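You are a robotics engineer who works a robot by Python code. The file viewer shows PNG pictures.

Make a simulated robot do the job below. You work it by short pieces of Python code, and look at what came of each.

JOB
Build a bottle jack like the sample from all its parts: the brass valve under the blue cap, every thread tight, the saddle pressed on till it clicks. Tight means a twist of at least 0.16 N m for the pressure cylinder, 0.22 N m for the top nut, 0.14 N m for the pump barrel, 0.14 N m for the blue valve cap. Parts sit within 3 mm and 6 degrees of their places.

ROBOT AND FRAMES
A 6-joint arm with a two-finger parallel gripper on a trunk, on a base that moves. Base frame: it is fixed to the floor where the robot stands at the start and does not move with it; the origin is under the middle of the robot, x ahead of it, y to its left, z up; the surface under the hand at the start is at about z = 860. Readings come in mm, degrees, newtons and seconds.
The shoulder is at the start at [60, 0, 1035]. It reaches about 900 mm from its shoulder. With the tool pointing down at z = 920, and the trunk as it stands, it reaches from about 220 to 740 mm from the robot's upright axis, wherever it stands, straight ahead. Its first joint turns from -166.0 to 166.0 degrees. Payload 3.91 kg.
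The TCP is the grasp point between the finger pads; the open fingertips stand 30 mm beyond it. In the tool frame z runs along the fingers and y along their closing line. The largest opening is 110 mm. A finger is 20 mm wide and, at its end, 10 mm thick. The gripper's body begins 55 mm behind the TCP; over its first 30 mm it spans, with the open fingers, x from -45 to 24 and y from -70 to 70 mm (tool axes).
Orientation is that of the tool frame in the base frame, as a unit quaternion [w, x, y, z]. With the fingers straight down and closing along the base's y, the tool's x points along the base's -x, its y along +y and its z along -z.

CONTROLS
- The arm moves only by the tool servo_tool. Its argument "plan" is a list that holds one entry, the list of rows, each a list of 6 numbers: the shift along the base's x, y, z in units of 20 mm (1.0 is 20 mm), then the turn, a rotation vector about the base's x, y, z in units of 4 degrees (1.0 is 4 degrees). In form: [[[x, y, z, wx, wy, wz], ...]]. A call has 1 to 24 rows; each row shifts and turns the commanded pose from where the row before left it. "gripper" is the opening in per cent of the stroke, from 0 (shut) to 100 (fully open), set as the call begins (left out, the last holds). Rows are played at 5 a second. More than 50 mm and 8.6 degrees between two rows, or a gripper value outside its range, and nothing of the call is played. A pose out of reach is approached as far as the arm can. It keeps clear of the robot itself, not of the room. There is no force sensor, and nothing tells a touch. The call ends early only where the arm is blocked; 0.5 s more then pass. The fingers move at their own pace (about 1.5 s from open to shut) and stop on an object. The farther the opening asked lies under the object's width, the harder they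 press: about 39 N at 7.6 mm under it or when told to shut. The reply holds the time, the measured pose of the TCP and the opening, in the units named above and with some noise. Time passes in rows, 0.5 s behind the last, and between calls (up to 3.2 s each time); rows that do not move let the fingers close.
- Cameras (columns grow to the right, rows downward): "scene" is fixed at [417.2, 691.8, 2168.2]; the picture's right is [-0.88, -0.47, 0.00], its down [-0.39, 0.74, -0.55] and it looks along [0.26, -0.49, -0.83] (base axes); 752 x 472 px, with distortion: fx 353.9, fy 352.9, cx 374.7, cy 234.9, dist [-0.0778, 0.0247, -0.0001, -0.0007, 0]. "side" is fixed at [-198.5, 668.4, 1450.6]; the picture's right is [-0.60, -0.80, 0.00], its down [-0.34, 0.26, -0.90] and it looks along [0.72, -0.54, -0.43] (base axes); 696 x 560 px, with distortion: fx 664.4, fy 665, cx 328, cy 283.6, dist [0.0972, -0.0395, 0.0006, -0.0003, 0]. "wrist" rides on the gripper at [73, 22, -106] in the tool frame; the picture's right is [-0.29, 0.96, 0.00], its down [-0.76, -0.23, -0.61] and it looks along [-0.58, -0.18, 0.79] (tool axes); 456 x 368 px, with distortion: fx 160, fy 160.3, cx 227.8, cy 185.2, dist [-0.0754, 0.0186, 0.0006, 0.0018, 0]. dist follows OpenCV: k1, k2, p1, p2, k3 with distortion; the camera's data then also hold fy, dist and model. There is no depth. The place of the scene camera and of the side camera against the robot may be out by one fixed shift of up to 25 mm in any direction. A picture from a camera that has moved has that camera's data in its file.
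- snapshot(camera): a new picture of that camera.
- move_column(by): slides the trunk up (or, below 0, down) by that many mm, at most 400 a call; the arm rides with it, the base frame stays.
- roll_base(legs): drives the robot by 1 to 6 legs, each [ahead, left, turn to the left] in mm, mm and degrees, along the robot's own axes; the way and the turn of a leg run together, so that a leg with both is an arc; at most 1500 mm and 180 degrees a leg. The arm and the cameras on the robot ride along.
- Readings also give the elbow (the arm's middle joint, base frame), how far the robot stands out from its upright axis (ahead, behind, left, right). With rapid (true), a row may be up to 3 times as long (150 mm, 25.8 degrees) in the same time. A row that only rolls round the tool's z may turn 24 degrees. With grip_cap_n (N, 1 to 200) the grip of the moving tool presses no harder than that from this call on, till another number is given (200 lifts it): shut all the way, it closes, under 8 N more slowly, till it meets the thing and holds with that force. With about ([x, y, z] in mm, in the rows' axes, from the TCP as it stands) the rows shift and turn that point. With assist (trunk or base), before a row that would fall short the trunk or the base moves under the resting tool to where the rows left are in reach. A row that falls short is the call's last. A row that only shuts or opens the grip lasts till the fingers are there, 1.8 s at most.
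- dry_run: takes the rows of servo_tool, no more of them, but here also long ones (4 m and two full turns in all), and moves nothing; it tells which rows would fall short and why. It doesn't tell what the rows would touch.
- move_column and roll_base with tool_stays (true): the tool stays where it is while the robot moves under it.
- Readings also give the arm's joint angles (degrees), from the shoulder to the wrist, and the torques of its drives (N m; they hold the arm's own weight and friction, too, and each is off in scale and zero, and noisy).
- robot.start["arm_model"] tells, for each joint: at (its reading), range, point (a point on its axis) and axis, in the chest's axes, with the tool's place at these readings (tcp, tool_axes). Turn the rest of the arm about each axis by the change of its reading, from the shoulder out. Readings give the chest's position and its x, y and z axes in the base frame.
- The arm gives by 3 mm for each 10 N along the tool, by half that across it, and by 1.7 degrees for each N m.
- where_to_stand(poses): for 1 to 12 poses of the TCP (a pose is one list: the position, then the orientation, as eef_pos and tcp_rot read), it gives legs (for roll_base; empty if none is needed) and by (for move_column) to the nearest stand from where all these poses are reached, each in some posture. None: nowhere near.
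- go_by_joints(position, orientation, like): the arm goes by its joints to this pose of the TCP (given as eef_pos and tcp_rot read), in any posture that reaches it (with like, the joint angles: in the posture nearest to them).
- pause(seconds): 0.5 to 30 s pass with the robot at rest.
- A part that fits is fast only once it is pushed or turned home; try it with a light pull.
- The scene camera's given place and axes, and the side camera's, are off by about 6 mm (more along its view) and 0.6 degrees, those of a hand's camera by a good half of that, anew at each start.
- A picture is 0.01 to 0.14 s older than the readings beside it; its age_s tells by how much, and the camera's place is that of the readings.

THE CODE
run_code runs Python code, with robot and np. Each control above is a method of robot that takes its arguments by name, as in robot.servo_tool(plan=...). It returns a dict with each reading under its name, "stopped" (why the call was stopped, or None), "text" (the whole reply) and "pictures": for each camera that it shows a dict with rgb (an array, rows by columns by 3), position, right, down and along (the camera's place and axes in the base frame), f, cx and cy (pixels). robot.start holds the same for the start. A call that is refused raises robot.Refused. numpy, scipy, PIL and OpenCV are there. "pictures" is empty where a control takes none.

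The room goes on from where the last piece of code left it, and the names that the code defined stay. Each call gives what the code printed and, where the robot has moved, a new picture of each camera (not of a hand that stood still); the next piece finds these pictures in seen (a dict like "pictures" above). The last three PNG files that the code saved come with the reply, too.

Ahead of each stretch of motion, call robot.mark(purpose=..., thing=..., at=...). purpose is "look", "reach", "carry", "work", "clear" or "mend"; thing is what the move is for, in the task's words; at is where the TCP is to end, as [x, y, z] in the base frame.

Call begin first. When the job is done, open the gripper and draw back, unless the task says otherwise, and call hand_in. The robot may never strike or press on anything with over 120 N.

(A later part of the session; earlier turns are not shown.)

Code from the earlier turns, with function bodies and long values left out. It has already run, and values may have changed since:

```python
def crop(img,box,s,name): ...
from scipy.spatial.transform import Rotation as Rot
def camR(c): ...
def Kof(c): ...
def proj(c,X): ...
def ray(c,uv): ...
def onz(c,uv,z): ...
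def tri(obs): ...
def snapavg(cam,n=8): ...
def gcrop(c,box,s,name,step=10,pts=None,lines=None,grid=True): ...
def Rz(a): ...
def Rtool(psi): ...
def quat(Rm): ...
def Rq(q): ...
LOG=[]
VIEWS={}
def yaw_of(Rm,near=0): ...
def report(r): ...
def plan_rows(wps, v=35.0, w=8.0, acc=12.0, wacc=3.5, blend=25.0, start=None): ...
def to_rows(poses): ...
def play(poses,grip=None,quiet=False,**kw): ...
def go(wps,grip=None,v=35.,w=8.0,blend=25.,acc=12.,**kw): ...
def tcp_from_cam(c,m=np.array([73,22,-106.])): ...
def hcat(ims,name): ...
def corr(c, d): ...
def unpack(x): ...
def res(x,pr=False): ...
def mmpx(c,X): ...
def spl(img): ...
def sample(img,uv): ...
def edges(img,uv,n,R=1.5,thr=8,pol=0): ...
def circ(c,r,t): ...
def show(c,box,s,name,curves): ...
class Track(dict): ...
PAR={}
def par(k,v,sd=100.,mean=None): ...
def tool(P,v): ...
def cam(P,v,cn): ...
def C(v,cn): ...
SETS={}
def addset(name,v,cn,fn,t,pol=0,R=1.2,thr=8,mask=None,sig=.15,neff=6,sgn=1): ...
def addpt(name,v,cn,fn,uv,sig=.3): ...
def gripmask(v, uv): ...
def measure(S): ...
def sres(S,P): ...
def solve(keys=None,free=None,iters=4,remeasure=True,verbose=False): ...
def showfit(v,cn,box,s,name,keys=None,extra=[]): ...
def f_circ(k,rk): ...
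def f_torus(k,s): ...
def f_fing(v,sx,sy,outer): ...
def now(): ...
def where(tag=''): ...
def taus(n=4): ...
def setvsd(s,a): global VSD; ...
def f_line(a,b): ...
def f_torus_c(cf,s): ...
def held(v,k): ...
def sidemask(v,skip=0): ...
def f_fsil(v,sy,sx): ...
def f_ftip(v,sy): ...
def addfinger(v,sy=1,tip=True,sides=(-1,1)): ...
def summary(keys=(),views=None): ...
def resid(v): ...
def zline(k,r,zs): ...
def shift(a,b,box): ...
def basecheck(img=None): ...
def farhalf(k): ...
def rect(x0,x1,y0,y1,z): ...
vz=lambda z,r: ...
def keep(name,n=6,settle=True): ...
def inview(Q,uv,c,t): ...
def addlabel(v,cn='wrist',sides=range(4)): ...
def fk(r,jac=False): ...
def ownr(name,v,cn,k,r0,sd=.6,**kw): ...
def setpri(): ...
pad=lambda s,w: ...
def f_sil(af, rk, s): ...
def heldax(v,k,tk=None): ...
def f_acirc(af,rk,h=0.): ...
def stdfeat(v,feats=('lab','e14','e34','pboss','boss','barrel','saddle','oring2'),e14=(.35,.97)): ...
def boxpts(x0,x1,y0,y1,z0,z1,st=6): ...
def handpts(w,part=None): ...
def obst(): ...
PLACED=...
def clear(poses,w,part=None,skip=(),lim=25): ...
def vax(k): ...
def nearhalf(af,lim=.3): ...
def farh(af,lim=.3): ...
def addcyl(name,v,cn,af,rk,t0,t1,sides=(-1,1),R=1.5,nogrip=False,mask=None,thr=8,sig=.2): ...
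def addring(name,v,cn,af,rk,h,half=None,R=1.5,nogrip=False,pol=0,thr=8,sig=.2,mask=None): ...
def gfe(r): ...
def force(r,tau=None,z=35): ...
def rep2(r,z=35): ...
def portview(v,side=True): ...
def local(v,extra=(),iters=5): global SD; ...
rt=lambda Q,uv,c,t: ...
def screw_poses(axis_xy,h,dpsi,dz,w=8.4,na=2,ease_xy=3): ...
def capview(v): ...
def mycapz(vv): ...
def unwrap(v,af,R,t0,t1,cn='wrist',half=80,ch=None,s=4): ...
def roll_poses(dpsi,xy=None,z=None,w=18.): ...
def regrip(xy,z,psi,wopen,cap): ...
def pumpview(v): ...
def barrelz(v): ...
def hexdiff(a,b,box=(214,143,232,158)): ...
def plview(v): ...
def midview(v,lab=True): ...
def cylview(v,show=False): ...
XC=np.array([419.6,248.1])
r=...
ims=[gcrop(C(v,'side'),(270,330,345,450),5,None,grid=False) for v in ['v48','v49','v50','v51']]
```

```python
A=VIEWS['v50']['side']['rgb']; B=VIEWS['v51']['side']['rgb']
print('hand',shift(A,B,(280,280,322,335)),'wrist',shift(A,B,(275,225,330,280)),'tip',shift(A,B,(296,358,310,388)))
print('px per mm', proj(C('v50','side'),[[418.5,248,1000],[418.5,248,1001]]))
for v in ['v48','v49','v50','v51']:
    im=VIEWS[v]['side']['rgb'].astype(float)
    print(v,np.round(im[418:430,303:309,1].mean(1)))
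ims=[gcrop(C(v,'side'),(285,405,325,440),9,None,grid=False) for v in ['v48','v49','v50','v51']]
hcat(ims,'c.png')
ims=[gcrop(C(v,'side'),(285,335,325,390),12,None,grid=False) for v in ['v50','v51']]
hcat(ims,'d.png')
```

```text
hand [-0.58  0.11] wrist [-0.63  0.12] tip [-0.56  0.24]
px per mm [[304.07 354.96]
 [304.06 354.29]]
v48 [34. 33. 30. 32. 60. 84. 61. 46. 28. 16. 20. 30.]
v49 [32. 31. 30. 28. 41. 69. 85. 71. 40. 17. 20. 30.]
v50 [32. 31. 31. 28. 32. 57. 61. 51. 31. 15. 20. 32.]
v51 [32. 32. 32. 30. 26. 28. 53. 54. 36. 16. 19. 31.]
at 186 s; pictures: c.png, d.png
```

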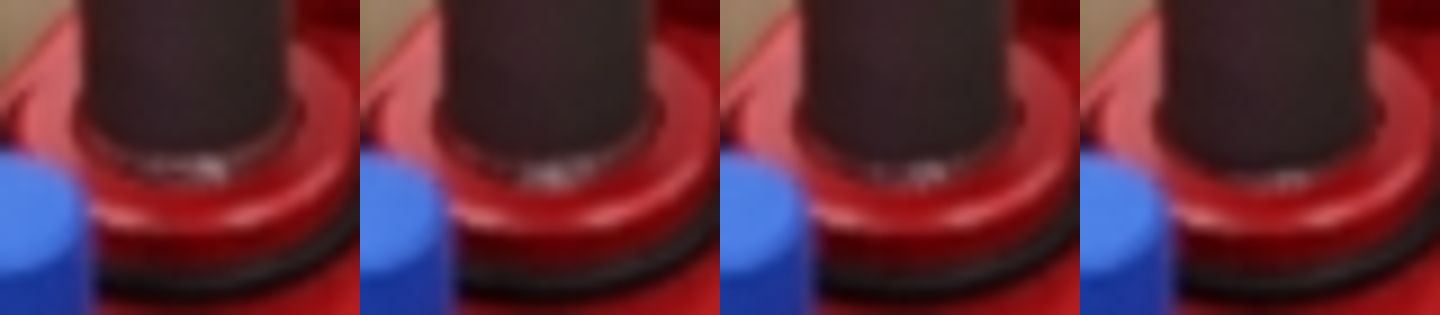

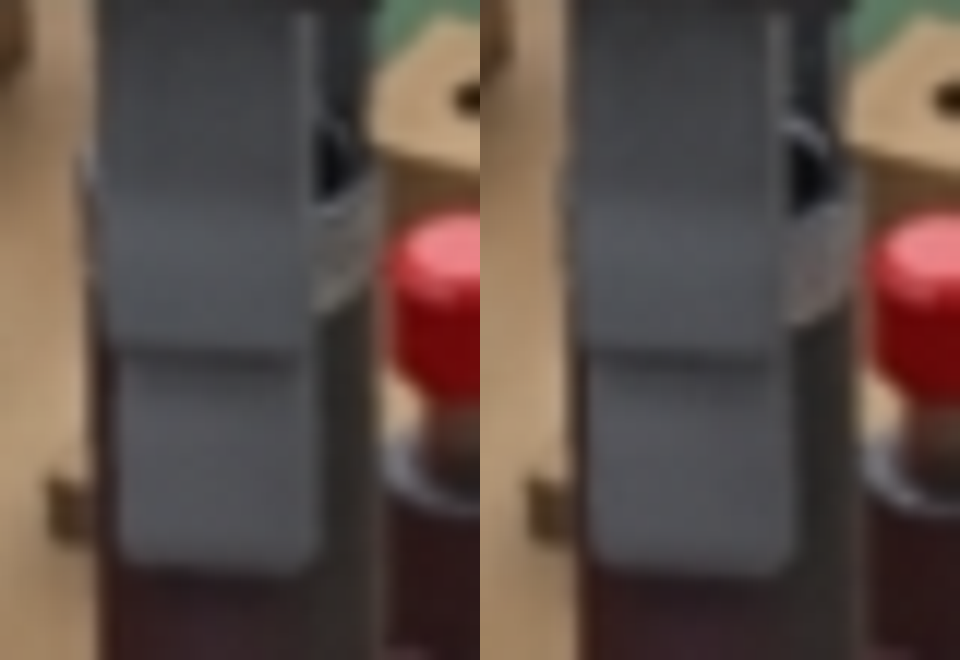

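```python
robot.mark(purpose='work',thing='pressure cylinder',at=[419.6,248.1,1002.6])
r=regrip(XC,1004.2,203,42,22); rep2(r,z=60)
if not r['stopped']:
    r=play(roll_poses(-250,z=1002.6,w=20.)); rep2(r,z=60); where()
    V=keep('v52',settle=False); basecheck(V['side']['rgb'])
    print(np.round(V['side']['rgb'][418:430,303:309,1].mean(1)))
```

```text
t=191.6 pos=[ 417.6  248.1 1005.4] cmd=[ 419.6  248.1 1004.2] psi=203.07/203.00 tilt=[-0.2  -0.16] w=31.9 stop=None
   q=[-34.6, 27.0, 0.0, 86.4, 0.0, 66.7, -168.4] tau=[0.53, -13.04, -0.06, -6.53, -0.16, 0.25, -0.05] chest=[0.9, 2.1, 1034.8]
   F,Tz [ 0.13  0.93 -0.26 -0.02]
t=194.8 pos=[ 419.4  248.3 1004.7] cmd=[ 419.6  248.1 1002.6] psi=-46.92/-47.00 tilt=[ 0.06 -0.15] w=31.9 stop=None
   q=[-34.7, 27.1, 0.0, 86.6, -0.2, 66.3, 81.7] tau=[-1.62, -12.39, -0.09, -5.57, 0.53, -0.02, 0.02] chest=[0.9, 1.7, 1034.9]
   F,Tz [ 1.18 -2.14  2.67  0.03]
 true [ 419.12  248.75 1003.52] err [-0.48  0.65  0.92] psi -46.72 tilt [ 0.07 -0.19]
v52 tau [-1.62, -12.39, -0.09, -5.57, 0.53, -0.02, 0.02] w 31.9 eef [419.4, 248.3, 1004.7]
{'port': (19.37, 7.7), 'corner1': (-0.68, -0.32), 'corner2': (-0.97, -0.07), 'knob': (-0.42, 0.08), 'corner3': (-0.13, 0.09), 'scap': (-0.14, 0.03), 'saddle': (-0.04, -0.01)}
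[32. 31. 30. 30. 28. 21. 31. 66. 39. 15. 18. 31.]
at 195 s; pictures: scene, wrist, side
```

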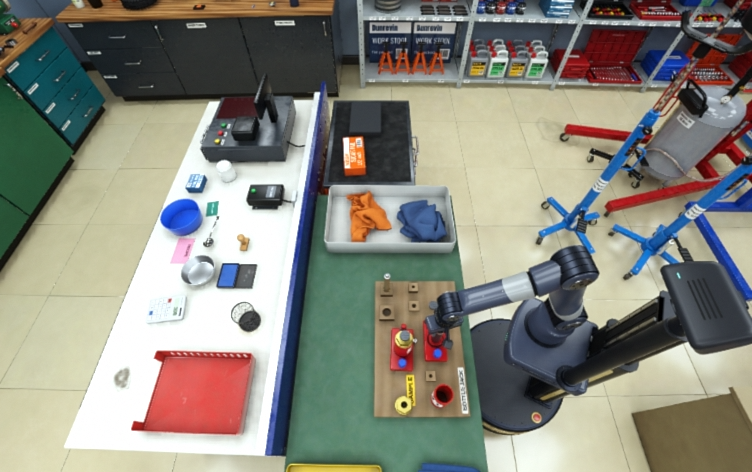

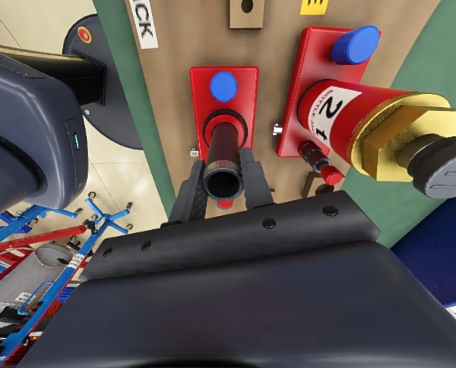

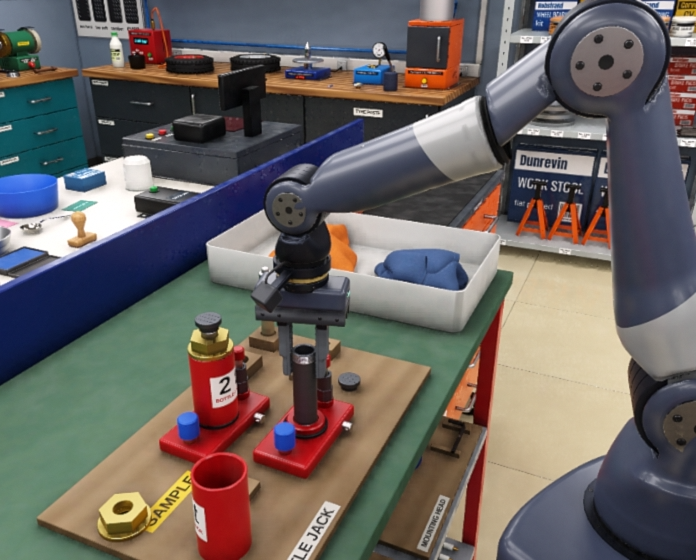

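```python
for L in LOG:
    c=L['cmd']; 
    if (abs(c[0]-392)<4 and abs(c[1]-299)<4 and c[2]<945) or (abs(c[0]-444.5)<4 and abs(c[1]-197.5)<4 and c[2]<960):
        print(np.round(c,1),L['r']['gripper_width'],L['r']['joint torques'][6], round(yaw_of(Rot.from_quat(np.roll(L['r']['tcp_rot'],-1)).as_matrix(),c[3])-c[3],2))
```

```text
[392.5 298.8 941.3  72. ] 8.6 -0.08 -0.14
[393.2 299.4 941.3 205. ] 25.9 0.03 -0.04
[392.  298.6 939.5  75. ] 25.9 0.04 0.05
[391.9 298.9 936.9 -25. ] 25.9 0.0 -0.07
[ 393.   298.8  936.2 -125. ] 25.9 0.0 -0.08
[392.4 298.5 937.8 205. ] 35.0 0.03 0.43
[392.4 298.5 937.8 205. ] 26.2 0.0 0.07
[392.4 298.5 935.9  15. ] 26.2 0.05 0.06
[392.4 298.5 935.6 -55. ] 26.2 0.03 -0.03
[ 392.2  298.4  935.2 -125. ] 25.7 0.01 -0.23
[392.3 298.7 936.  105. ] 35.1 -0.04 0.11
[392.3 298.7 936.  105. ] 26.3 -0.09 0.11
[392.3 298.7 935.1  15. ] 26.3 0.05 0.06
[392.6 298.7 935.  -25. ] 26.3 -0.02 -0.18
[392.7 298.5 934.7 -75. ] 26.3 0.05 0.11
[ 392.5  298.2  934.2 -127. ] 26.3 0.03 0.23
[392.4 298.4 935.4 200. ] 35.5 0.06 0.04
[392.4 298.4 935.4 200. ] 26.2 -0.08 0.04
[392.4 298.4 934.5  50. ] 26.2 0.03 0.31
[392.4 298.4 934.  -25. ] 26.0 0.01 0.29
[392.4 298.4 933.9 -65. ] 26.0 0.42 0.73
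[445.6 197.9 956.3 193. ] 20.5 -0.05 0.33
[445.6 197.9 952.6 193. ] 20.5 -0.06 0.44
[445.1 197.5 952.   63. ] 20.5 0.0 0.34
[ 445.1  197.5  951.2 -140. ] 20.5 0.02 0.5
[445.1 197.5 952.8 193. ] 29.3 0.0 0.33
[445.1 197.5 952.8 193. ] 20.6 -0.05 0.21
[ 445.1  197.5  950.6 -140. ] 20.2 0.02 -0.23
[445.1 197.5 951.2 193. ] 30.4 0.02 0.33
[445.1 197.5 951.2 193. ] 21.6 0.02 -0.03
[ 445.1  197.5  949.2 -140. ] 20.4 0.02 -0.01
[445.1 197.5 949.9 193. ] 29.7 0.03 -0.03
[445.1 197.5 949.9 193. ] 20.6 0.0 0.21
[445.1 197.5 948.6  83. ] 20.2 0.2 0.27
[445.1 197.5 949.   63. ] 19.8 -0.07 -0.07
[445.1 197.5 949.   59. ] 19.8 0.22 0.33
at 195 s; pictures: none, as the robot has not moved
```

```python
r=play(roll_poses(-87,z=1002.2,w=20.)); F=force(r,z=60); print(F)
if not r['stopped'] and abs(F[3])<0.12:
    r=regrip(XC,1003.0,185,42,22); rep2(r,z=60)
    if not r['stopped']:
        r=play(roll_poses(-85,z=1002.0,w=16.)); rep2(r,z=60); where()
V=keep('v53',settle=False); basecheck(V['side']['rgb'])
print(np.round(V['side']['rgb'][418:430,303:309,1].mean(1)))
```

```text
t=196.3 pos=[ 419.   248.4 1004.3] cmd=[ 419.6  248.1 1002.2] psi=-134.10/-134.00 tilt=[-0.17 -0.19] w=31.9 stop=None
   q=[-34.7, 27.1, 0.0, 86.5, 0.0, 66.5, 168.8] tau=[-1.38, -13.55, 0.02, -6.44, 0.51, 0.13, -0.01] chest=[1.0, 1.8, 1034.8]
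[ 1.53 -1.74 -0.49  0.  ]
t=202.1 pos=[ 419.7  248.6 1004.5] cmd=[ 419.6  248.1 1003. ] psi=185.04/185.00 tilt=[-0.11 -0.12] w=31.1 stop=None
   q=[-34.6, 27.2, 0.0, 86.4, 0.0, 66.5, -150.5] tau=[0.24, -13.59, 0.09, -6.44, -0.34, 0.07, -0.01] chest=[0.8, 2.0, 1034.8]
   F,Tz [-0.66  1.05 -0.34  0.  ]
t=204.1 pos=[ 418.   249.1 1003.9] cmd=[ 419.6  248.1 1002. ] psi=100.55/100.00 tilt=[ 0.1  -0.23] w=32.0 stop=None
   q=[-34.8, 27.2, 0.0, 86.5, -0.1, 66.3, -65.6] tau=[0.66, -12.51, -0.11, -5.51, -0.02, -0.01, 0.18] chest=[0.7, 2.0, 1034.8]
   F,Tz [-0.45  0.28  2.61  0.21]
 true [ 417.43  248.21 1003.04] err [-2.17  0.11  1.04] psi 100.52 tilt [-0.09 -0.15]
v53 tau [0.66, -12.51, -0.11, -5.51, -0.02, -0.01, 0.18] w 32.0 eef [418.0, 249.1, 1003.9]
{'port': (19.19, 7.79), 'corner1': (-0.95, -0.49), 'corner2': (-1.35, -0.01), 'knob': (-0.37, 0.28), 'corner3': (0.09, 0.11), 'scap': (-0.13, 0.05), 'saddle': (-0.02, -0.0)}
[34. 33. 32. 31. 30. 23. 18. 29. 33. 16. 17. 30.]
at 204 s; pictures: scene, wrist, side
```

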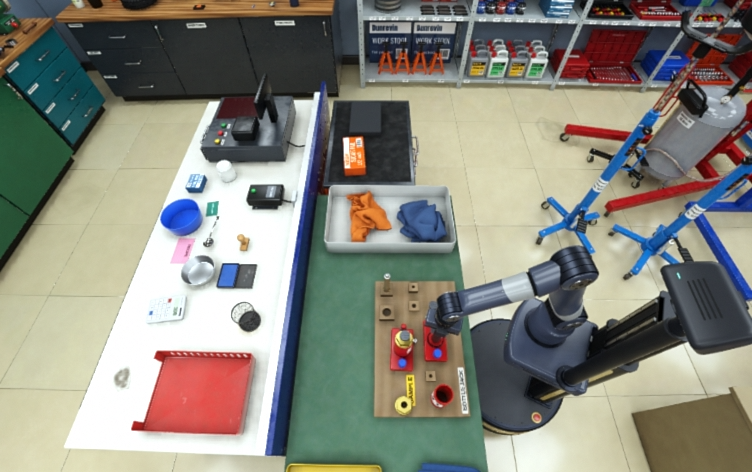

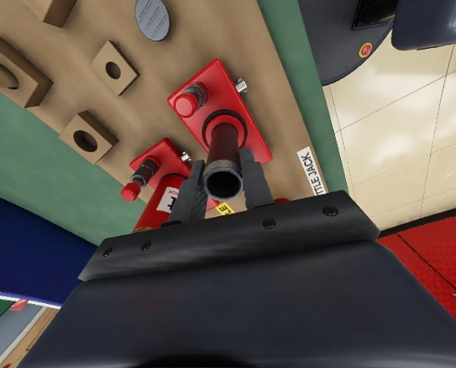

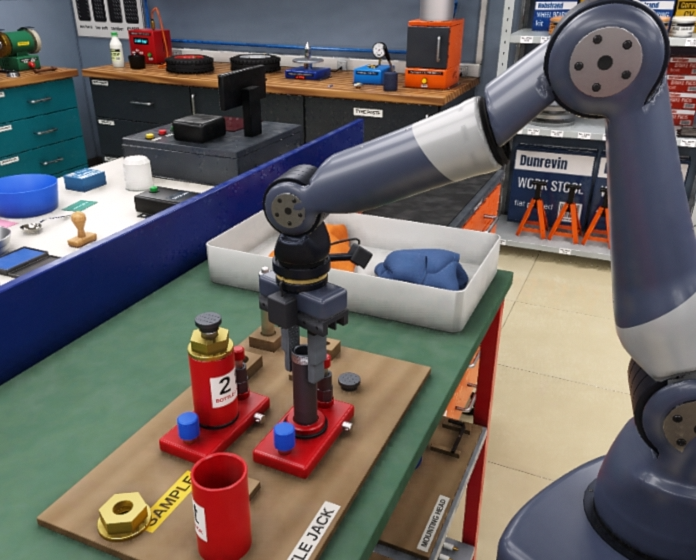

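```python
rs=[robot.pause(seconds=0.5) for _ in range(4)]
print([q['joint torques'][6] for q in rs],[round(yaw_of(Rot.from_quat(np.roll(q['tcp_rot'],-1)).as_matrix(),100)-100,2) for q in rs],[q['gripper_width'] for q in rs])
basecheck()
```

```text
[0.14, 0.13, 0.12, 0.12] [np.float64(0.55), np.float64(0.39), np.float64(0.39), np.float64(0.39)] [32.0, 32.0, 32.0, 32.0]
{'port': (19.2, 7.83), 'corner1': (-0.95, -0.49), 'corner2': (-1.35, -0.03), 'knob': (-0.36, 0.27), 'corner3': (0.12, 0.11), 'scap': (-0.13, 0.04), 'saddle': (-0.03, 0.0)}
at 206 s; pictures: scene, wrist, side
```

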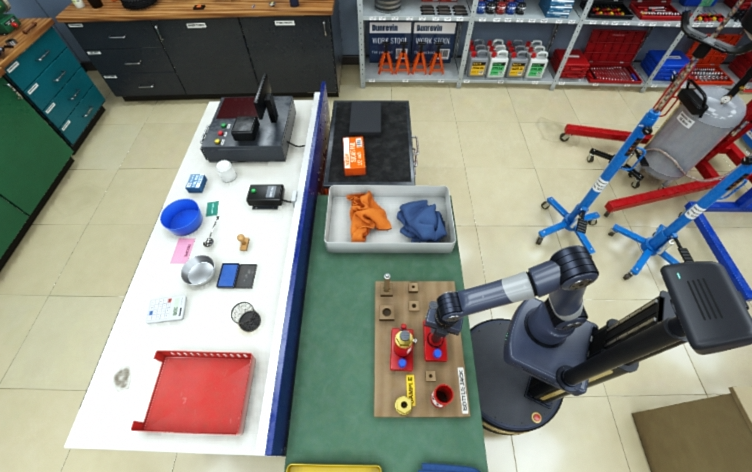

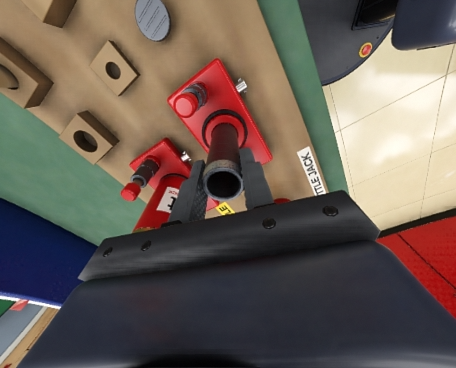

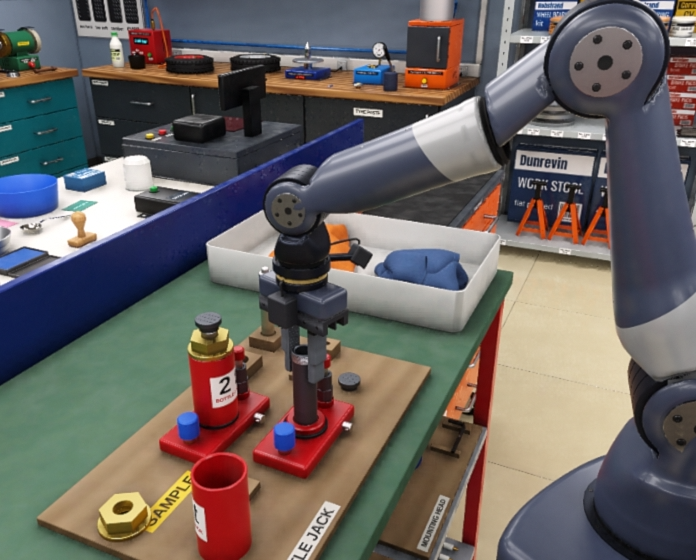

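```python
r=play([np.r_[419.6,248.1,1000.5,97.],np.r_[419.6,248.1,999.5,92.],np.r_[419.6,248.1,999.5,88.]],grip=0,grip_cap_n=30); rep2(r,z=60); where()
r=robot.pause(seconds=0.5); print(r['joint torques'],r['gripper_width'],round(yaw_of(Rot.from_quat(np.roll(r['tcp_rot'],-1)).as_matrix(),88)-88,2))
basecheck()
```

```text
t=207.3 pos=[ 418.2  248.6 1004. ] cmd=[419.6 248.1 999.5] psi=88.38/88.00 tilt=[-0.   -0.16] w=31.2 stop=None
   q=[-34.7, 27.4, 0.0, 86.4, -0.2, 66.4, -53.5] tau=[-0.34, -10.11, 0.28, -5.22, 0.16, -0.42, 0.14] chest=[0.4, 1.6, 1034.9]
   F,Tz [-1.22 -1.5   7.41  0.15]
 true [ 417.75  249.47 1002.12] err [-1.85  1.37  2.62] psi 88.44 tilt [-0.   -0.26]
[-0.12, -10.54, 0.08, -5.39, 0.2, -0.47, 0.16] 31.2 0.38
{'port': (19.05, 7.9), 'corner1': (-0.99, -0.5), 'corner2': (-1.43, -0.02), 'knob': (-0.35, 0.29), 'corner3': (0.13, 0.08), 'scap': (-0.14, 0.04), 'saddle': (-0.04, -0.01)}
at 208 s; pictures: scene, wrist, side
```

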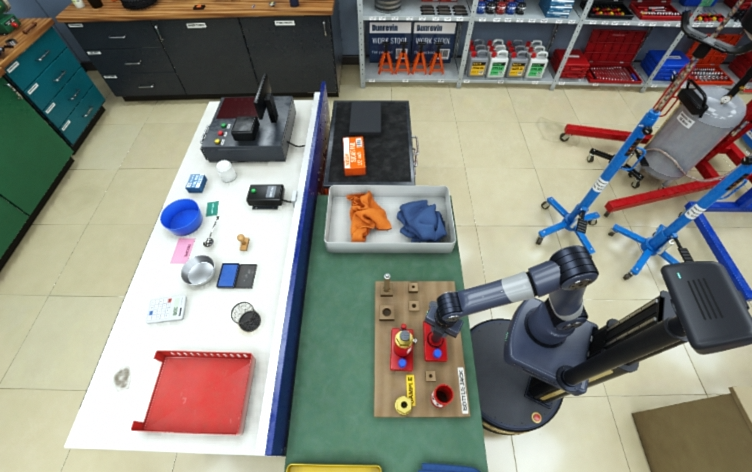

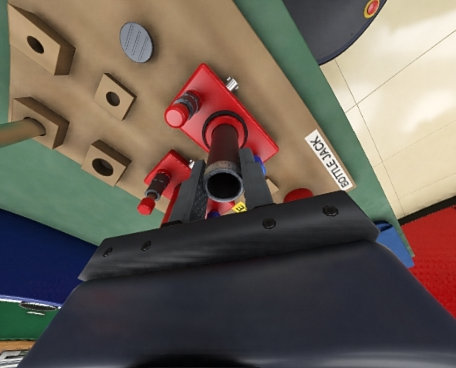

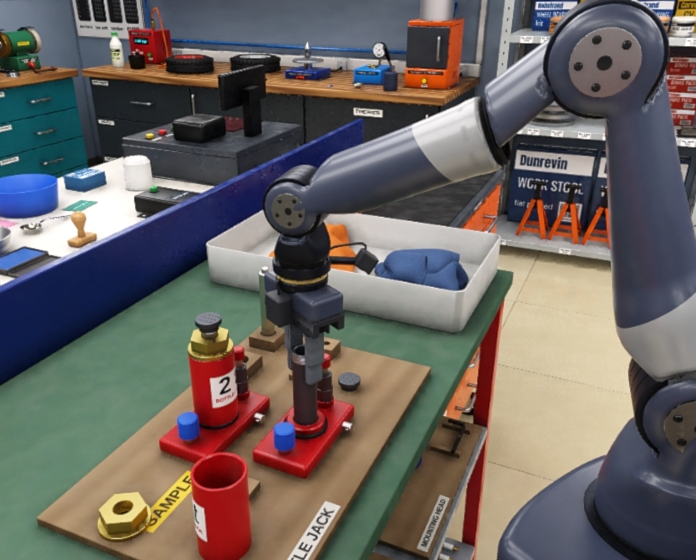

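```python
r=play([np.r_[419.6,248.1,999.5,85.],np.r_[419.6,248.1,999.5,82.]]); rep2(r,z=60); where()
r=robot.pause(seconds=0.5); print(r['joint torques'],r['gripper_width'],round(yaw_of(Rot.from_quat(np.roll(r['tcp_rot'],-1)).as_matrix(),82)-82,2))
basecheck()
```

```text
t=208.5 pos=[ 418.1  248.1 1003.9] cmd=[419.6 248.1 999.5] psi=83.19/82.00 tilt=[0.01 0.16] w=30.7 stop=None
   q=[-34.5, 27.1, 0.0, 86.8, 0.2, 66.0, -48.8] tau=[0.27, -11.96, 0.13, -5.06, -0.11, 0.22, 0.59] chest=[0.6, 1.9, 1034.9]
   F,Tz [-0.08  1.23  3.28  0.59]
 true [ 418.62  248.03 1003.26] err [-0.98 -0.07  3.76] psi 83.30 tilt [-0.    0.17]
[0.81, -10.93, -0.06, -4.9, -0.08, 0.16, 0.55] 30.6 1.19
{'port': (19.19, 7.96), 'corner1': (-0.99, -0.51), 'corner2': (-1.45, -0.07), 'knob': (-0.34, 0.28), 'corner3': (0.12, 0.11), 'scap': (-0.14, 0.03), 'saddle': (-0.04, -0.01)}
at 209 s; pictures: scene, wrist, side
```

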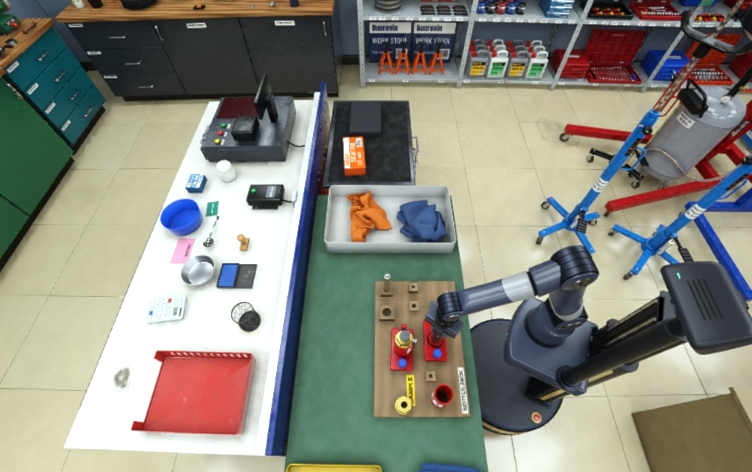

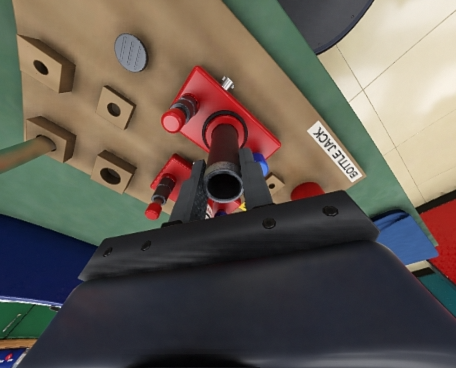

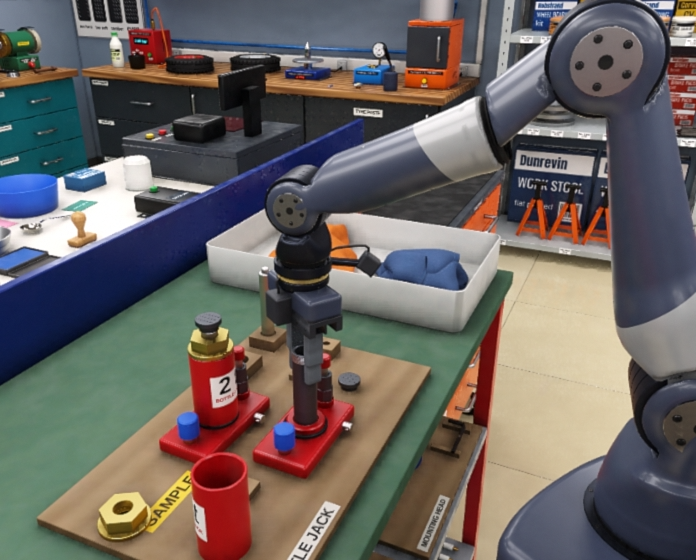

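```python
V=keep('v54',settle=False); cylview('v54')
print([k for k in SETS if 'ram' in k[0] or 'peg' in k[0]])
X,res=tri([(C('v45','wrist'),(353.5,113.9)),(C('v39','wrist'),(30.7,316.5)),(C('v0','side'),(264.5,267.8))]); print(X,res)
ims=[gcrop(C('v0','side'),(240,255,295,355),8,None),gcrop(C('v45','wrist'),(290,80,390,180),8,None)]
hcat(ims,'a.png')
for v in VIEWS:
    uv=proj(C(v,'wrist'),[[X[0],X[1],880],X]); 
    if (uv[:,0]>0).all() and (uv[:,0]<456).all() and (uv[:,1]>0).all() and (uv[:,1]<260).all(): print(v,uv.round().tolist(),VIEWS[v]['cmd'].round())
```

```text
v54 tau [0.27, -11.96, 0.13, -5.06, -0.11, 0.22, 0.59] w 30.7 eef [418.1, 248.1, 1003.9]
v54 fit [ 418.77  247.49 1002.76] fit-cmd [-0.83 -0.61  3.26] dpsi 1.27 tilt [0.03 0.18] cam-cmd [-1.07  0.12  3.71] eef-cmd [-1.5  0.   4.4]
h [ 0.41  0.45 -4.54] [-0.62 -0.41] top [ 418.27  247.12 1007.29] foot [419.24 248.57 897.31]
[('ram', 'v0', 'side'), ('ram', 'v0', 'scene'), ('ram_s-1', 'v45', 'wrist'), ('ram_s1', 'v45', 'wrist'), ('ram_s-1', 'v35', 'wrist'), ('ram_s1', 'v35', 'wrist'), ('ram_s-1', 'v39', 'wrist'), ('ram_s1', 'v39', 'wrist'), ('ram_s-1', 'v0', 'side'), ('ram_s1', 'v0', 'side')]
[ 665.42  150.15 1009.31] [-1.15 -0.36 -1.11  0.02  0.5   0.1 ]
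v0 [[317.0, 173.0], [339.0, 202.0]] [ 392.  -70. 1198.    0.]
v42 [[135.0, 191.0], [96.0, 248.0]] [ 445.  198. 1028.   59.]
v43 [[135.0, 193.0], [95.0, 252.0]] [ 444.  197. 1023.   59.]
v45 [[288.0, 89.0], [352.0, 114.0]] [ 622.  235. 1012.  191.]
v46 [[295.0, 90.0], [389.0, 124.0]] [622. 235. 982. 191.]
at 209 s; pictures: a.png
```

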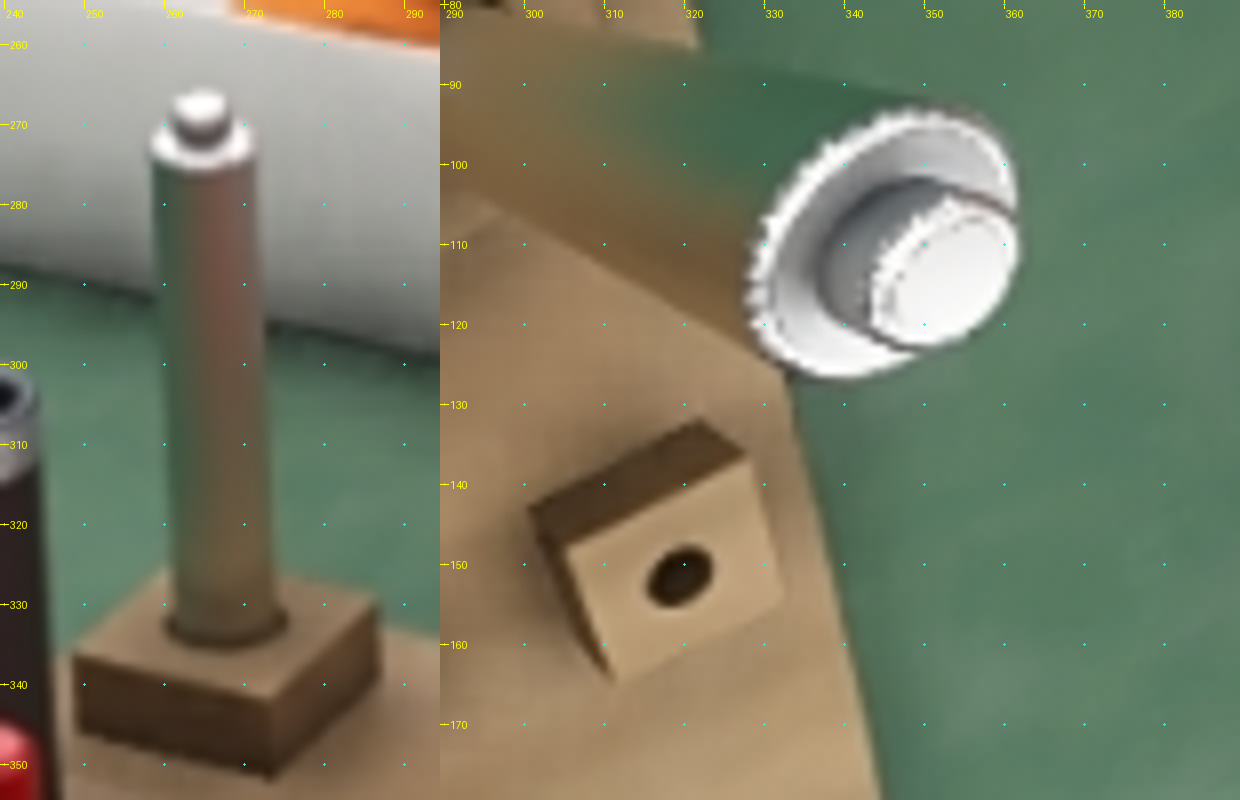

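```python
for k in [k for k in SETS if k[0].startswith('ram')]: del SETS[k]
obs=[(C('v45','wrist'),(353.0,113.6)),(C('v39','wrist'),(30.7,316.5)),(C('v0','side'),(264.5,267.8))]
ims=[gcrop(C('v46','wrist'),(350,90,420,160),6,None),gcrop(C('v42','wrist'),(70,220,140,290),6,None),gcrop(C('v0','wrist'),(300,160,370,230),6,None)]
hcat(ims,'a.png')
```

```text
at 209 s; pictures: a.png
```

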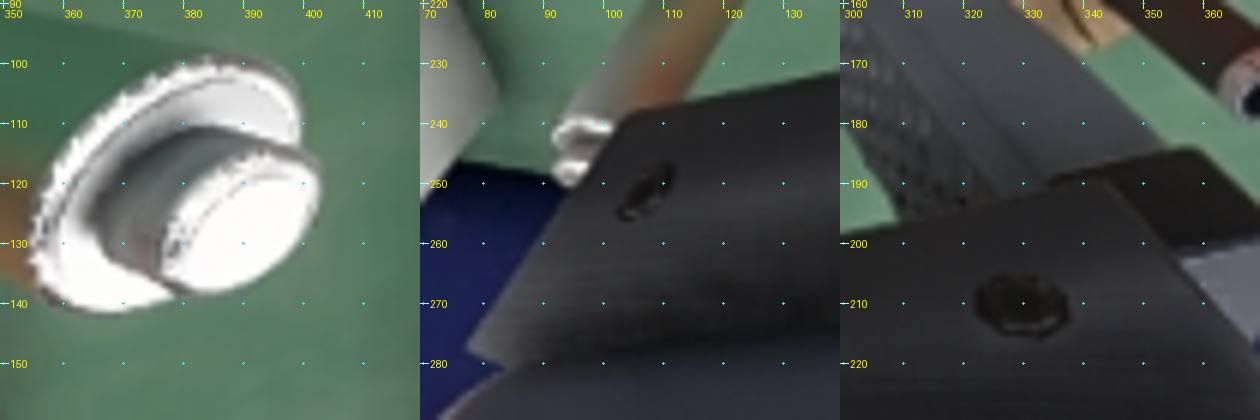

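```python
X,res=tri([(C('v45','wrist'),(353.0,113.6)),(C('v46','wrist'),(390,126.5)),(C('v39','wrist'),(30.7,316.5)),(C('v0','side'),(264.5,267.8))]); print(X,res)
par('ram',X,5.); par('peg_r',6.,1.); par('ram_sh',8.,2.); par('ram_rs',10.,1.); par('ram_R',10.3,.7); par('t_ram',[0,0],.5)
def ramax(P):
    u=np.array([np.radians(P['t_ram'][0]),np.radians(P['t_ram'][1]),-1.]); return P['ram'],u/np.linalg.norm(u)
for v in ['v45','v46']:
    tool(PAR,v)
    addring('ram_peg',v,'wrist',ramax,'peg_r',0.5,pol=-1,R=2.5,sig=.3)
    addring('ram_shl',v,'wrist',ramax,'ram_rs','ram_sh',pol=-1,R=2.5,sig=.3,half='near')
addcyl('ram','v0','side',ramax,'ram_R',12,40,R=2.5); addcyl('ramlo','v0','side',ramax,'ram_R',50,105,R=2.5,thr=5)
addcyl('ram','v39','wrist',ramax,'ram_R',15,100,R=3,thr=5,nogrip=True)
ks=[k for k in SETS if k[0].startswith('ram')]
SD=solve(ks,free={'ram','peg_r','ram_sh','ram_rs','ram_R','t_ram'},iters=6,verbose=True)
for k in SD: print(k,PAR[k],SD[k])
hcat([showfit('v45','wrist',(320,85,370,135),8,None),showfit('v46','wrist',(350,90,410,150),7,None),showfit('v0','side',(245,255,290,345),6,None)],'a.png')
showfit('v39','wrist',(0,200,160,350),6,'b.png')
```

```text
[ 664.92  150.11 1009.6 ] [-0.56  0.88 -0.72 -1.14 -1.43  0.32  0.68  0.03]
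('ram_peg', 'v45', 'wrist') 48 0.23 0.62
('ram_shl', 'v45', 'wrist') 19 -0.15 0.48
('ram_peg', 'v46', 'wrist') 47 -0.16 0.90
('ram_shl', 'v46', 'wrist') 18 0.37 0.91
('ram_s-1', 'v0', 'side') 12 -0.25 0.29
('ram_s1', 'v0', 'side') 12 0.17 0.39
('ramlo_s-1', 'v0', 'side') 12 -0.03 0.12
('ramlo_s1', 'v0', 'side') 12 -0.07 0.33
('ram_s-1', 'v39', 'wrist') 12 0.22 0.22
('ram_s1', 'v39', 'wrist') 12 -0.75 0.93
peg_r [5.5] [0.06]
ram [ 665.14  151.14 1011.42] [0.08 0.14 0.18]
ram_R [10.84] [0.08]
ram_rs [10.65] [0.24]
ram_sh [8.2] [0.42]
t_ram [ 0.25 -0.12] [0.24 0.16]
at 209 s; pictures: a.png, b.png
```

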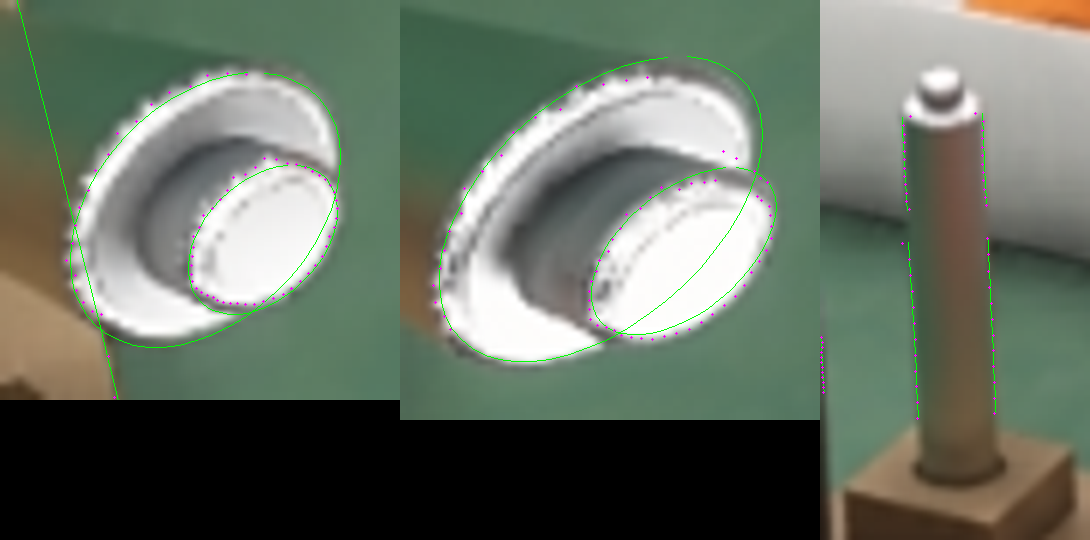

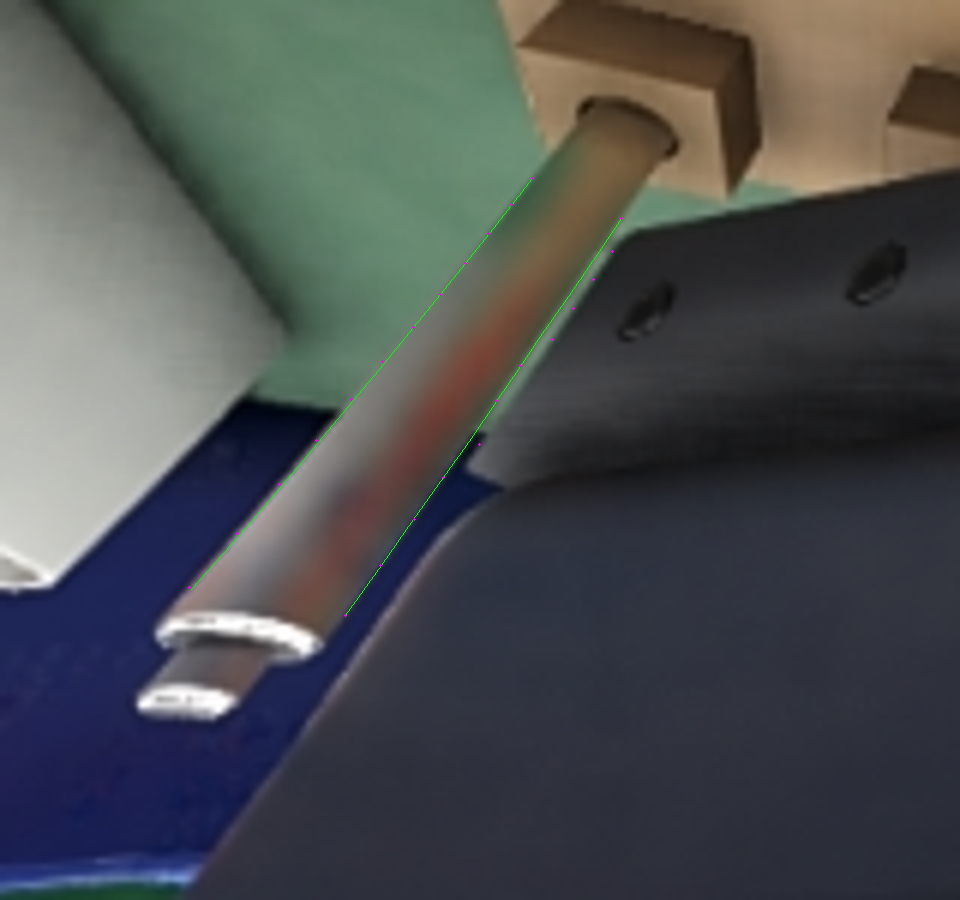

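```python
summary([],['v45','v46','v47'])
c=C('v0','side'); sc=PAR['s_saddle']
L=[proj(c,circ([sc[0],sc[1],z],r,np.linspace(0,2*np.pi,60))) for z,r in[(1043.3,16.5),(1029,10.5),(1020,20)]]
hcat([gcrop(c,(180,305,240,370),10,None,lines=L),gcrop(c,(180,305,240,370),10,None)],'a.png')
gcrop(C('v52','wrist'),(330,90,456,210),8,'b.png')
```

```text
v45 fit [ 621.73  235.61 1011.53] fit-cmd [-0.13  0.69 -0.47] dpsi 0.34 tilt [0.1 0. ] cam-cmd [-0.21  0.02 -1.47] eef-cmd [-0.26  0.98 -0.4 ]
v46 fit [619.73 234.53 983.3 ] fit-cmd [-2.03 -0.14  0.8 ] dpsi 0.29 tilt [-0.04 -0.02] cam-cmd [-2.13 -0.23  0.75] eef-cmd [-0.76  0.53  0.6 ]
v47 fit [ 417.46  248.44 1023.58] fit-cmd [-1.37  0.    0.58] dpsi 0.20 tilt [-0.05  0.1 ] cam-cmd [-2.01 -0.45  0.95] eef-cmd [-1.73  0.57 -0.1 ]
at 209 s; pictures: a.png, b.png
```

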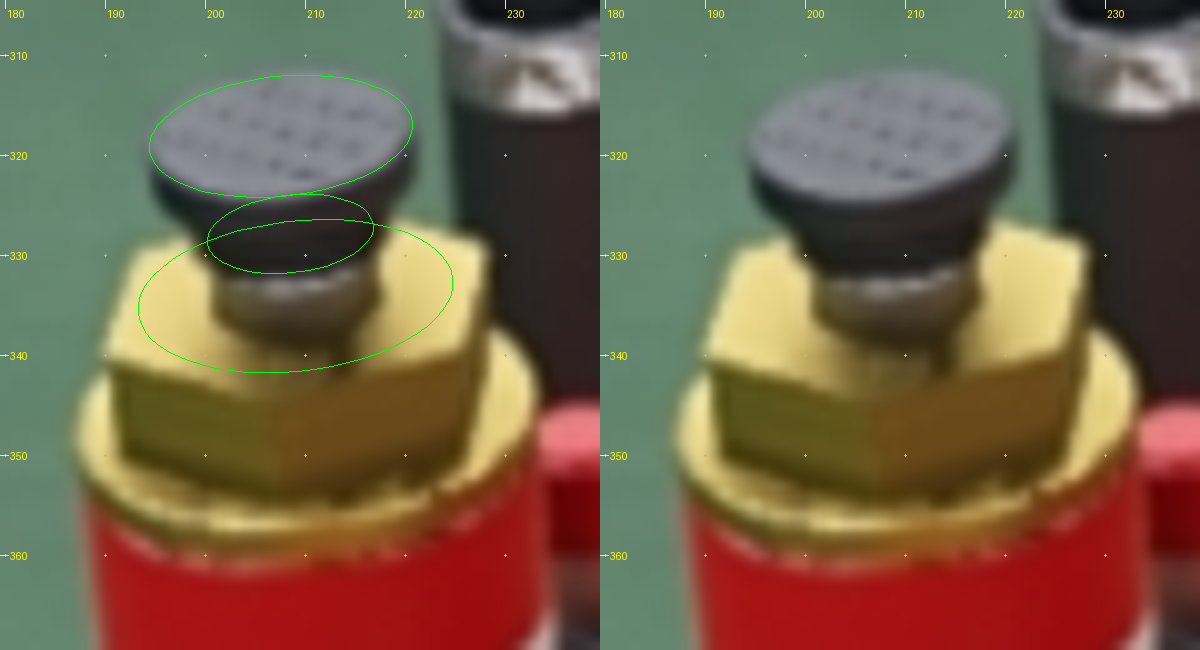

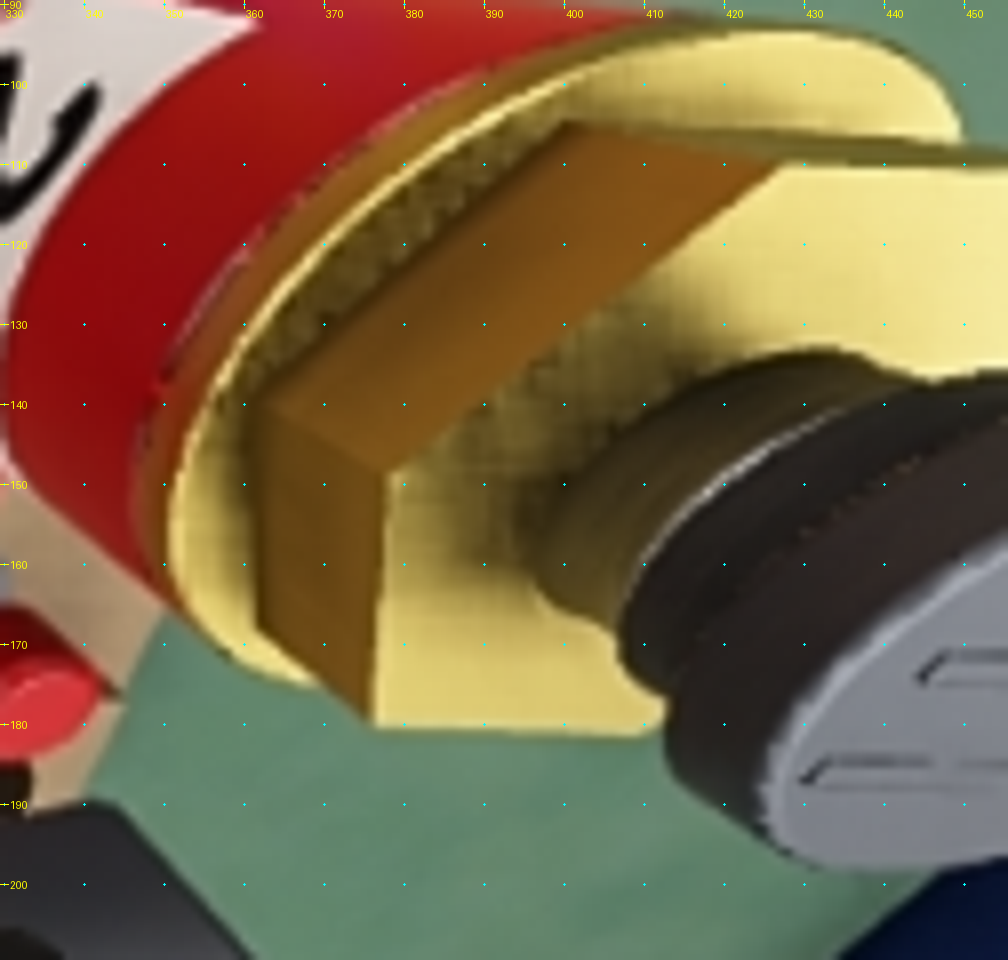

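```python
PLACED['mycyl']=(418.6,248.2,16.,1007.5)
robot.mark(purpose='clear',thing='pressure cylinder',at=[419.6,248.1,1050])
RX=np.array([665.6,150.5])
ps=plan_rows([(419.6,248.1,1058,82),(RX[0],RX[1],1062,68),(RX[0],RX[1],1015.5,68)],v=42,w=8,blend=20,start=(419.6,248.1,1002.5,82))
ps=np.vstack([[np.r_[419.6,248.1,1002.5,82.5]],[np.r_[419.6,248.1,1002.5,82.5]],ps]); print(len(ps)); clear(ps,42)
print(ps.round(0)[:8],ps.round(0)[-6:])
```

```text
13
clearance {('fing', 'mycyl'): (4.0, [420.0, 248.0, 1033.0, 82.0]), ('fing', 'ram'): (9.9, [666.0, 150.0, 1016.0, 68.0])}
[[ 420.  248. 1002.   82.]
 [ 420.  248. 1002.   82.]
 [ 420.  248. 1016.   82.]
 [ 420.  248. 1042.   82.]
 [ 448.  237. 1058.   80.]
 [ 484.  223. 1059.   78.]
 [ 520.  208. 1060.   76.]
 [ 556.  194. 1060.   74.]] [[ 556.  194. 1060.   74.]
 [ 593.  179. 1061.   72.]
 [ 629.  165. 1061.   70.]
 [ 663.  152. 1054.   68.]
 [ 666.  150. 1029.   68.]
 [ 666.  150. 1016.   68.]]
at 209 s; pictures: none, as the robot has not moved
```

```python
ps=np.array([[419.6,248.1,1002.5,82.5],[419.6,248.1,1002.5,82.5],[419.6,248.1,1012,82.5],[419.6,248.1,1030,82.5],[419.6,248.1,1048,82]])
r=play(ps,grip=42,quiet=True)
robot.mark(purpose='reach',thing='ram',at=[665.6,150.5,1015.5])
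ps=plan_rows([(470,228,1066,79),(RX[0],RX[1],1072,68),(RX[0],RX[1],1015.5,68)],v=40,w=8,blend=22); clear(ps,38)
r=play(ps,grip=36)
V=keep('v55')
```

```text
clearance {('fing', 'mycyl'): (10.7, [420.0, 248.0, 1048.0, 82.0]), ('fing', 'ram'): (7.9, [666.0, 150.0, 1016.0, 68.0])}
t=213.0 pos=[ 664.7  151.3 1016. ] cmd=[ 665.6  150.5 1015.5] psi=68.24/68.00 tilt=[-0.03 -0.16] w=35.9 stop=None
   q=[-14.0, 56.5, 0.0, 35.0, -0.1, 88.5, -54.2] tau=[-0.55, -21.8, 0.33, -7.16, -0.01, 0.01, -0.02] chest=[0.7, 1.1, 1034.3]
v55 tau [-0.41, -21.63, -0.14, -7.3, -0.04, 0.08, -0.02] w 35.9 eef [664.7, 151.4, 1016.2]
at 213 s; pictures: scene, wrist, side
```

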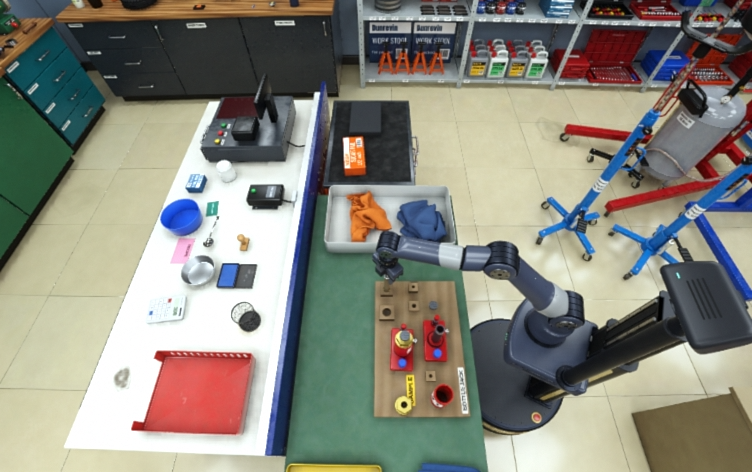

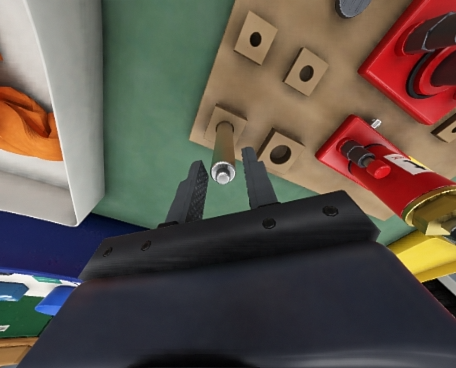

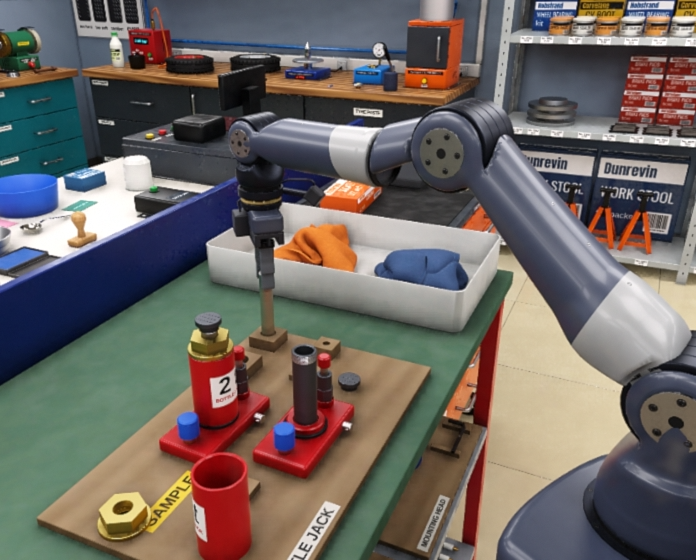

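```python
v='v55'; tool(PAR,v)
par('h_ram',[0,0,5.],[2,2,2]); par('t_hram',[0,0],[.5,.5]); ax=heldax(v,'h_ram','t_hram')
addring('hr_peg',v,'wrist',ax,'peg_r',0.5,pol=-1,R=2,sig=.3,nogrip=True); addring('hr_shl',v,'wrist',ax,'ram_rs','ram_sh',pol=-1,R=2,sig=.3,nogrip=True)
addcyl('hr',v,'wrist',ax,'ram_R',35,110,R=2,nogrip=True,thr=5); addcyl('hr',v,'side',ax,'ram_R',35,100,R=2,thr=5)
SD=solve([k for k in SETS if k[1]==v and k[0][:2]=='hr'],free={'h_ram','t_hram'},iters=5,verbose=True); print(PAR['h_ram'],PAR['t_hram'],SD,ax(PAR))
par('mycyl',[418.5,248.1,1007.2],2.); par('t_mycyl',[0,0],.5)
def mycylax(P):
    u=np.array([np.radians(P['t_mycyl'][0]),np.radians(P['t_mycyl'][1]),-1.]); return P['mycyl'],u/np.linalg.norm(u)
addcyl('mc',v,'side',mycylax,'cyl_R',14,98,R=2); addring('mc_i',v,'side',mycylax,'hc_ri',0.,pol=1); addring('mc_o',v,'side',mycylax,'cyl_R',0.3,half='far')
SD=solve([k for k in SETS if k[1]==v and k[0][:2]=='mc'],free={'mycyl','t_mycyl'},iters=5,verbose=True); print(PAR['mycyl'],PAR['t_mycyl'],SD)
hcat([showfit(v,'wrist',(195,110,255,195),8,None),showfit(v,'side',(280,335,330,440),7,None)],'a.png')
```

```text
('hr_peg', 'v55', 'wrist') 48 0.28 0.44
('hr_shl', 'v55', 'wrist') 48 0.35 0.55
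('hr_s-1', 'v55', 'wrist') 12 0.09 0.43
('hr_s1', 'v55', 'wrist') 12 -0.14 0.54
('hr_s-1', 'v55', 'side') 11 -0.01 0.24
('hr_s1', 'v55', 'side') 12 0.04 0.28
[ 0.39 -0.36  5.45] [0.39 0.08] {'h_ram': array([0.32, 0.17, 0.5 ]), 't_hram': array([0.25, 0.16])} (array([ 665.87,  151.56, 1009.95]), array([-0.  , -0.01, -1.  ]))
('mc_s-1', 'v55', 'side') 12 0.08 0.71
('mc_s1', 'v55', 'side') 12 -0.02 0.18
('mc_i', 'v55', 'side') 48 0.32 0.26
('mc_o', 'v55', 'side') 18 0.46 0.90
[ 419.12  247.88 1006.64] [-0.66  0.48] {'mycyl': array([1.35, 0.93, 0.98]), 't_mycyl': array([0.38, 0.28])}
at 213 s; pictures: a.png
```

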